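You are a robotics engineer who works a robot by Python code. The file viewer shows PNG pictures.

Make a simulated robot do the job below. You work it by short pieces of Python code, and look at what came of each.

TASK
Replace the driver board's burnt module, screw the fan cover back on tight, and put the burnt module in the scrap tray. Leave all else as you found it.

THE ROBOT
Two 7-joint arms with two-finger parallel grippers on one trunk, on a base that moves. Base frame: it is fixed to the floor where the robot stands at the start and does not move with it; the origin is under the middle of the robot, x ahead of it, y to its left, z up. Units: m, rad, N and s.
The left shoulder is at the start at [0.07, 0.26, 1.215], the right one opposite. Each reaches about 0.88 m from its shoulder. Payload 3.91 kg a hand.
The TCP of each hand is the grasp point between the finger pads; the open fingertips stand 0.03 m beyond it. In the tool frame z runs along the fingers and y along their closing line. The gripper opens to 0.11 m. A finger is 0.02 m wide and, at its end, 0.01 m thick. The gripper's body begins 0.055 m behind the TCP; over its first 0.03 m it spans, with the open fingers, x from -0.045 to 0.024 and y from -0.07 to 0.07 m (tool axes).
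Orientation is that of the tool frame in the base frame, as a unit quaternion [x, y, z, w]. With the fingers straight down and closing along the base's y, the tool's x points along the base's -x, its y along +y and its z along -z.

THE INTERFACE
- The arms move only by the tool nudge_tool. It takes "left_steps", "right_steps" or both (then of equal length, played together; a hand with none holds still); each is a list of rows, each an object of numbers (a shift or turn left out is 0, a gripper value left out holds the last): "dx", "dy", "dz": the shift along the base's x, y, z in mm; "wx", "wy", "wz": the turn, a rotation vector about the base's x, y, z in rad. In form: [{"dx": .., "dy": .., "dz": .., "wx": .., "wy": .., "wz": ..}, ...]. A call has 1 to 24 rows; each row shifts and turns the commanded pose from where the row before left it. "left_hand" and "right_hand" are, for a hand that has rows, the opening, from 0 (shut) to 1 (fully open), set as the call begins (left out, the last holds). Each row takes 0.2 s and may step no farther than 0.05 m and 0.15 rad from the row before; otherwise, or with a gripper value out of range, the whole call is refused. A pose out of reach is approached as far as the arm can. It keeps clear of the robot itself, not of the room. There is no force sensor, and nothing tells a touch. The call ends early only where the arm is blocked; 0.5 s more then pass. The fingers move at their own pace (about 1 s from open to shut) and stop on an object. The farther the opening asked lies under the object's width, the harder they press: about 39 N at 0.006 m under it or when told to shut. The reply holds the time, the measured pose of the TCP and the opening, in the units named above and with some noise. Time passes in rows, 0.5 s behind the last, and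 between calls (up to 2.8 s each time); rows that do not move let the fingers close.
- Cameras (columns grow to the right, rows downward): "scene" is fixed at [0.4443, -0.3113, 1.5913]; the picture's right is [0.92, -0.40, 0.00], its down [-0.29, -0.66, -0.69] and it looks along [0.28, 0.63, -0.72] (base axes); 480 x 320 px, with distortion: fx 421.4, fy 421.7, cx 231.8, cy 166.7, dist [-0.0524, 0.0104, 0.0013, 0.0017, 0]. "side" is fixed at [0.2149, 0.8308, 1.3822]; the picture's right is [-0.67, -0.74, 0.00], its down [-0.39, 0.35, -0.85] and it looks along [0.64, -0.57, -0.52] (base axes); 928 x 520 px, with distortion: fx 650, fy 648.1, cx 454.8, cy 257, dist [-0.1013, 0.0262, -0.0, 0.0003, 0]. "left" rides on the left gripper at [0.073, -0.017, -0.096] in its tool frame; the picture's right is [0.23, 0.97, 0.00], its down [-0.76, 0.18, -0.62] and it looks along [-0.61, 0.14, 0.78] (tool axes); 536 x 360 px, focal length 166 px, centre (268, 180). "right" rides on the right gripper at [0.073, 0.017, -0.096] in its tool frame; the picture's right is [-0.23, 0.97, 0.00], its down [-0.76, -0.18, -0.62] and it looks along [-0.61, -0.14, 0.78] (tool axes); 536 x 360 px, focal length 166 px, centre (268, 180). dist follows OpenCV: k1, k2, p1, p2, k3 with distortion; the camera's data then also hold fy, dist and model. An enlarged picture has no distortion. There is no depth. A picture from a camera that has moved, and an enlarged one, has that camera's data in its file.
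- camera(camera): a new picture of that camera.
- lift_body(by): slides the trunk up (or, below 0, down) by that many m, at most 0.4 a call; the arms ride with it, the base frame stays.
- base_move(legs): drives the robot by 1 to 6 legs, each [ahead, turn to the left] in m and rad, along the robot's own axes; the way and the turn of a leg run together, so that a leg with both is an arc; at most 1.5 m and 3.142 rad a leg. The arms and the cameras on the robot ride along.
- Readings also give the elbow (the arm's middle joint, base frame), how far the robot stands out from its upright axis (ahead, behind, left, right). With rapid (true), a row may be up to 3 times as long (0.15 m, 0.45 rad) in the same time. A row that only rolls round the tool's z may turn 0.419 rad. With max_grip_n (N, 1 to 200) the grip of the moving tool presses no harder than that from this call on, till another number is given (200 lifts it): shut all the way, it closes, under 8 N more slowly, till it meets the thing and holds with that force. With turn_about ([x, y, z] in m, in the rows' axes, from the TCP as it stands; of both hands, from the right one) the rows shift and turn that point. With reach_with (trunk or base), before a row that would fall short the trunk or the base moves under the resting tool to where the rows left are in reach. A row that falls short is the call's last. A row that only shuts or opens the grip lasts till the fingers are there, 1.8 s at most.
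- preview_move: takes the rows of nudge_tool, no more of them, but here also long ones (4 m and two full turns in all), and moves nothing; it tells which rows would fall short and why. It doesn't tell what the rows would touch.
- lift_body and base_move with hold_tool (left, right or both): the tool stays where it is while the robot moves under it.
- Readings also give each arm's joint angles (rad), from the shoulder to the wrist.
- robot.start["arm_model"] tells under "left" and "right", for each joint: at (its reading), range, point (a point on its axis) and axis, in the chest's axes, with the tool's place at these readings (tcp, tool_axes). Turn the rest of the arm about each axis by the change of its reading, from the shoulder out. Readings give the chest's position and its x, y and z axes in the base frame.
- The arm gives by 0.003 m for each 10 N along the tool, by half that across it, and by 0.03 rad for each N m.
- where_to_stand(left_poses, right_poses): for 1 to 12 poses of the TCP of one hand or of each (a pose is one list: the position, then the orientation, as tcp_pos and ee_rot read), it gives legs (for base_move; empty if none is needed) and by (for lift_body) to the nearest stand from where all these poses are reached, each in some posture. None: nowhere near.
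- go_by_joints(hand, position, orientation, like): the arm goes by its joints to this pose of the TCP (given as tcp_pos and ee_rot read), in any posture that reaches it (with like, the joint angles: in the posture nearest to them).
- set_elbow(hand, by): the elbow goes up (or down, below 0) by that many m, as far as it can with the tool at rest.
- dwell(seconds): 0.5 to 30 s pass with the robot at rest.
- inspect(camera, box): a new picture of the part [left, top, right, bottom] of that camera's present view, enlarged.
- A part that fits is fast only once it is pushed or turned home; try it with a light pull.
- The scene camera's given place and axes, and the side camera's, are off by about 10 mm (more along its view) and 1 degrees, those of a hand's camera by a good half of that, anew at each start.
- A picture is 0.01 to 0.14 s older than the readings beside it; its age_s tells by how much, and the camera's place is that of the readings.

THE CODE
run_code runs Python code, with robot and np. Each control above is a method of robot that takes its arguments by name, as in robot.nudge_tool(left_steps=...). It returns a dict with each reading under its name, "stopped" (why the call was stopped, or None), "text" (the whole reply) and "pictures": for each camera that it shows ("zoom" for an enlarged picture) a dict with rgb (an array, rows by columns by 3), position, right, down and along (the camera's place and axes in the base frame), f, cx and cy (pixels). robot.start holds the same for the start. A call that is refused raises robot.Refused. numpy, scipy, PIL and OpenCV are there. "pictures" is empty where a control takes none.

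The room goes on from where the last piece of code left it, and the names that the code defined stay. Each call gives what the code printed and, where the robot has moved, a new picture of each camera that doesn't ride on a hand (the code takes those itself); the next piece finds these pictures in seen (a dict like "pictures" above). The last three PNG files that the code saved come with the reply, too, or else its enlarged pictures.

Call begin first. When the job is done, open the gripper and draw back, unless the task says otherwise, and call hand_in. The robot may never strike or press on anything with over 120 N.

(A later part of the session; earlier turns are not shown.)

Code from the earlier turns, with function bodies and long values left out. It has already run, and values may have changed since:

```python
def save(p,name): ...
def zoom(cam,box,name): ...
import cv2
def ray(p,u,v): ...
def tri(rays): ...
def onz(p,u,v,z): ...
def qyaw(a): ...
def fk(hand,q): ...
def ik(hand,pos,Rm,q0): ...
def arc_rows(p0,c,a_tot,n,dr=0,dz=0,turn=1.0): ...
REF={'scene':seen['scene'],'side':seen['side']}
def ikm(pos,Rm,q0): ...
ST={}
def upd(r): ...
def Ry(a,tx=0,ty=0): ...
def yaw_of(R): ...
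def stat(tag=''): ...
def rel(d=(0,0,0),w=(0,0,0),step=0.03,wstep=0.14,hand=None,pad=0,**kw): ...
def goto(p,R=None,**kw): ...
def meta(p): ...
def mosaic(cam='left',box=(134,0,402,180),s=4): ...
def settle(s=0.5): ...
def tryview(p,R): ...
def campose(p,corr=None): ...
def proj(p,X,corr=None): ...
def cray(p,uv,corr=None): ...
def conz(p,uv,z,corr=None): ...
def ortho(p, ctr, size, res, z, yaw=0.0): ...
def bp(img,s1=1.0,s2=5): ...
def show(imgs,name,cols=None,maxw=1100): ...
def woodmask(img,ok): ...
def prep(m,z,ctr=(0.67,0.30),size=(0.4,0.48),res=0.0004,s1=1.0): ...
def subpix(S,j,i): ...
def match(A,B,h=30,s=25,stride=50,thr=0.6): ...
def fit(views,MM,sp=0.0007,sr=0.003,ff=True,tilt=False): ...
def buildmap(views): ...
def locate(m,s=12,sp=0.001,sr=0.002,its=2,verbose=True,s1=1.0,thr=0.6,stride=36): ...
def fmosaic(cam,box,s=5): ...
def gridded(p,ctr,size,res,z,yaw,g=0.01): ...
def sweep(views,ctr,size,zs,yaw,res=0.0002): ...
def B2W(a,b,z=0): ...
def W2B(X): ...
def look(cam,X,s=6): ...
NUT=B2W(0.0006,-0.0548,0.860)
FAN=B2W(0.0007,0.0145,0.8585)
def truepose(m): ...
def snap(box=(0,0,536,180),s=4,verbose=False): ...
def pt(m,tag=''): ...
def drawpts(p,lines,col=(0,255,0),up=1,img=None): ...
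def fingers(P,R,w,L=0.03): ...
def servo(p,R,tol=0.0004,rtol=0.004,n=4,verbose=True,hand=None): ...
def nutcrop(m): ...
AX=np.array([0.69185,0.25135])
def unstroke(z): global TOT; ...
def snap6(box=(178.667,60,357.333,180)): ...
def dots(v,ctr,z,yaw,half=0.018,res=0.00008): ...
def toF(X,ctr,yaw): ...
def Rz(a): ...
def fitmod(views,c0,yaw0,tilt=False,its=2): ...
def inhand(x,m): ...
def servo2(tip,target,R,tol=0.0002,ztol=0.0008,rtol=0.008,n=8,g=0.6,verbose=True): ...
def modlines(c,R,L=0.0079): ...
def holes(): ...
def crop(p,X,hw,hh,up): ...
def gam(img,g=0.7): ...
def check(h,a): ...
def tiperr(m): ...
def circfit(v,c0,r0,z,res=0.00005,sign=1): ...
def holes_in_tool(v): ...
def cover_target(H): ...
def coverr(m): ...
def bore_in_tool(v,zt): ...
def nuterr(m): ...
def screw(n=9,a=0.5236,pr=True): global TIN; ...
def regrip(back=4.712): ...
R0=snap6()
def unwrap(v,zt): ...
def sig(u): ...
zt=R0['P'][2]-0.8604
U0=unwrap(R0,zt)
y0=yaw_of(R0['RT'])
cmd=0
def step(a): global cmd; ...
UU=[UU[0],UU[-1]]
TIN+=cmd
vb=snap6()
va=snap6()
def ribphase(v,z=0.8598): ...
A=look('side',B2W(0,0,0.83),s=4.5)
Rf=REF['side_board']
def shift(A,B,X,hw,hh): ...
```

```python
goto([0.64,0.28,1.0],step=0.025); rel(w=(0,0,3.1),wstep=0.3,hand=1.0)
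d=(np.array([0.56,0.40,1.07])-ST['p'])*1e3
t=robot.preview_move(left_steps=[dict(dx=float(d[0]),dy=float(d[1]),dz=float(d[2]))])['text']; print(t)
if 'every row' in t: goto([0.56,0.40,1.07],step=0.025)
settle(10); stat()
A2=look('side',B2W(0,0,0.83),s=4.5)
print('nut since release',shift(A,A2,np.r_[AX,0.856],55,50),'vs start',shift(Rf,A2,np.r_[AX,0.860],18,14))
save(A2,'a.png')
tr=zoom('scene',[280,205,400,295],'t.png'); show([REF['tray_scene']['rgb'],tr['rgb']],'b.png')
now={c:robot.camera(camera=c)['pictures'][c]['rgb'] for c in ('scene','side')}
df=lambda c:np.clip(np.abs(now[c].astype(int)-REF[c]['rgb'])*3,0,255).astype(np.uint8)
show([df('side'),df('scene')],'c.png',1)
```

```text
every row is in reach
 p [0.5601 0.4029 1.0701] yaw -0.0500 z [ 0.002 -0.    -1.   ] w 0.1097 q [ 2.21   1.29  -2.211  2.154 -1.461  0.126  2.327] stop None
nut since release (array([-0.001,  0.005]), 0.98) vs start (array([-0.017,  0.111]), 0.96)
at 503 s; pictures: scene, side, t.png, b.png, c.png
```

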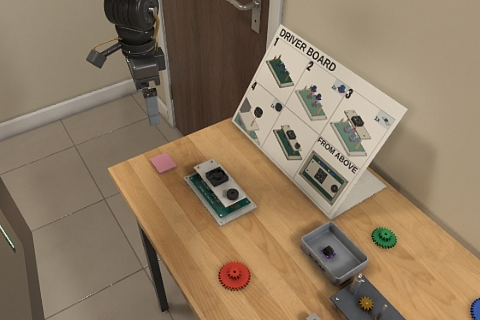

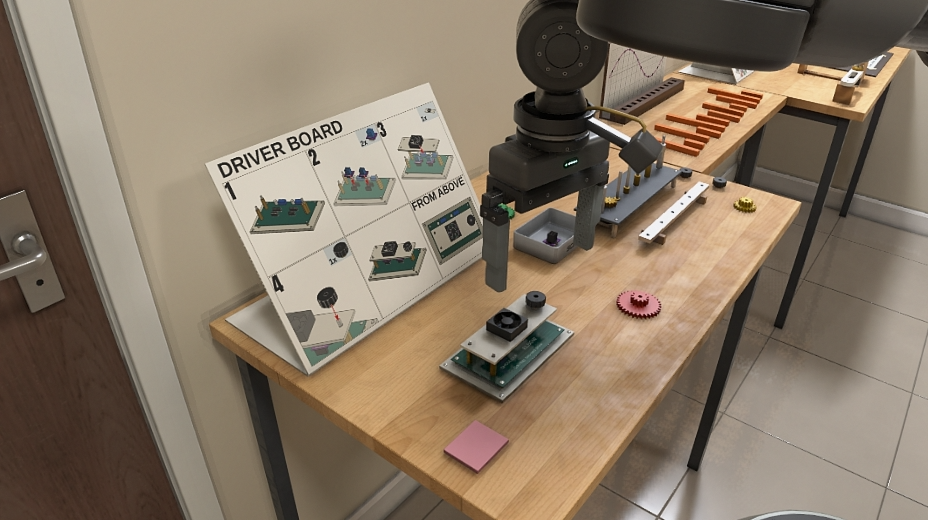

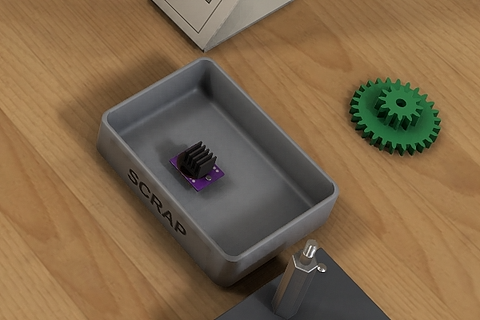

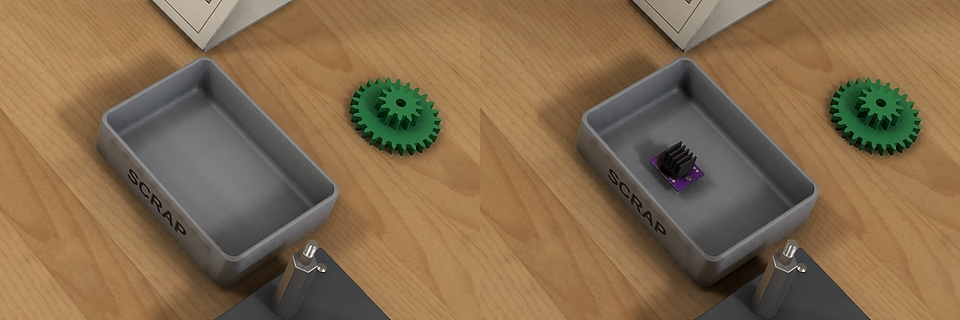

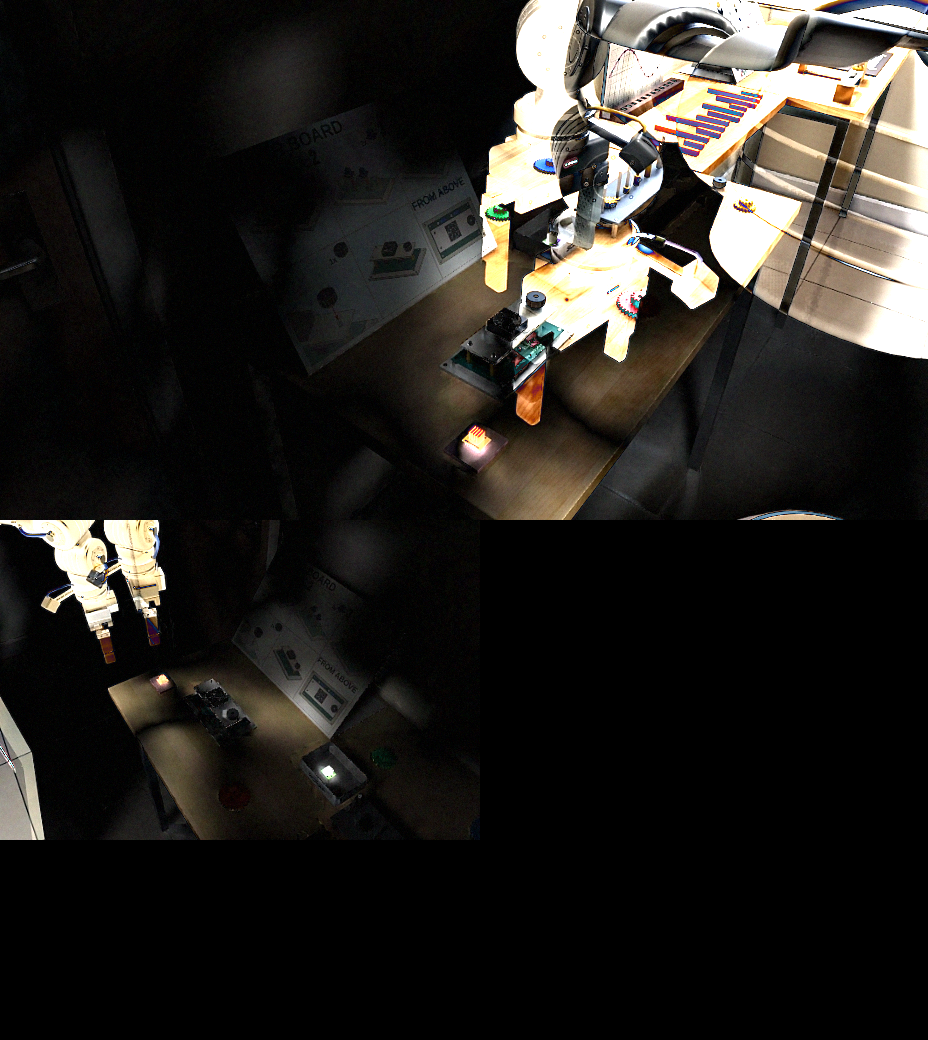

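Request:
hand_in()

```text
Handed in.
```

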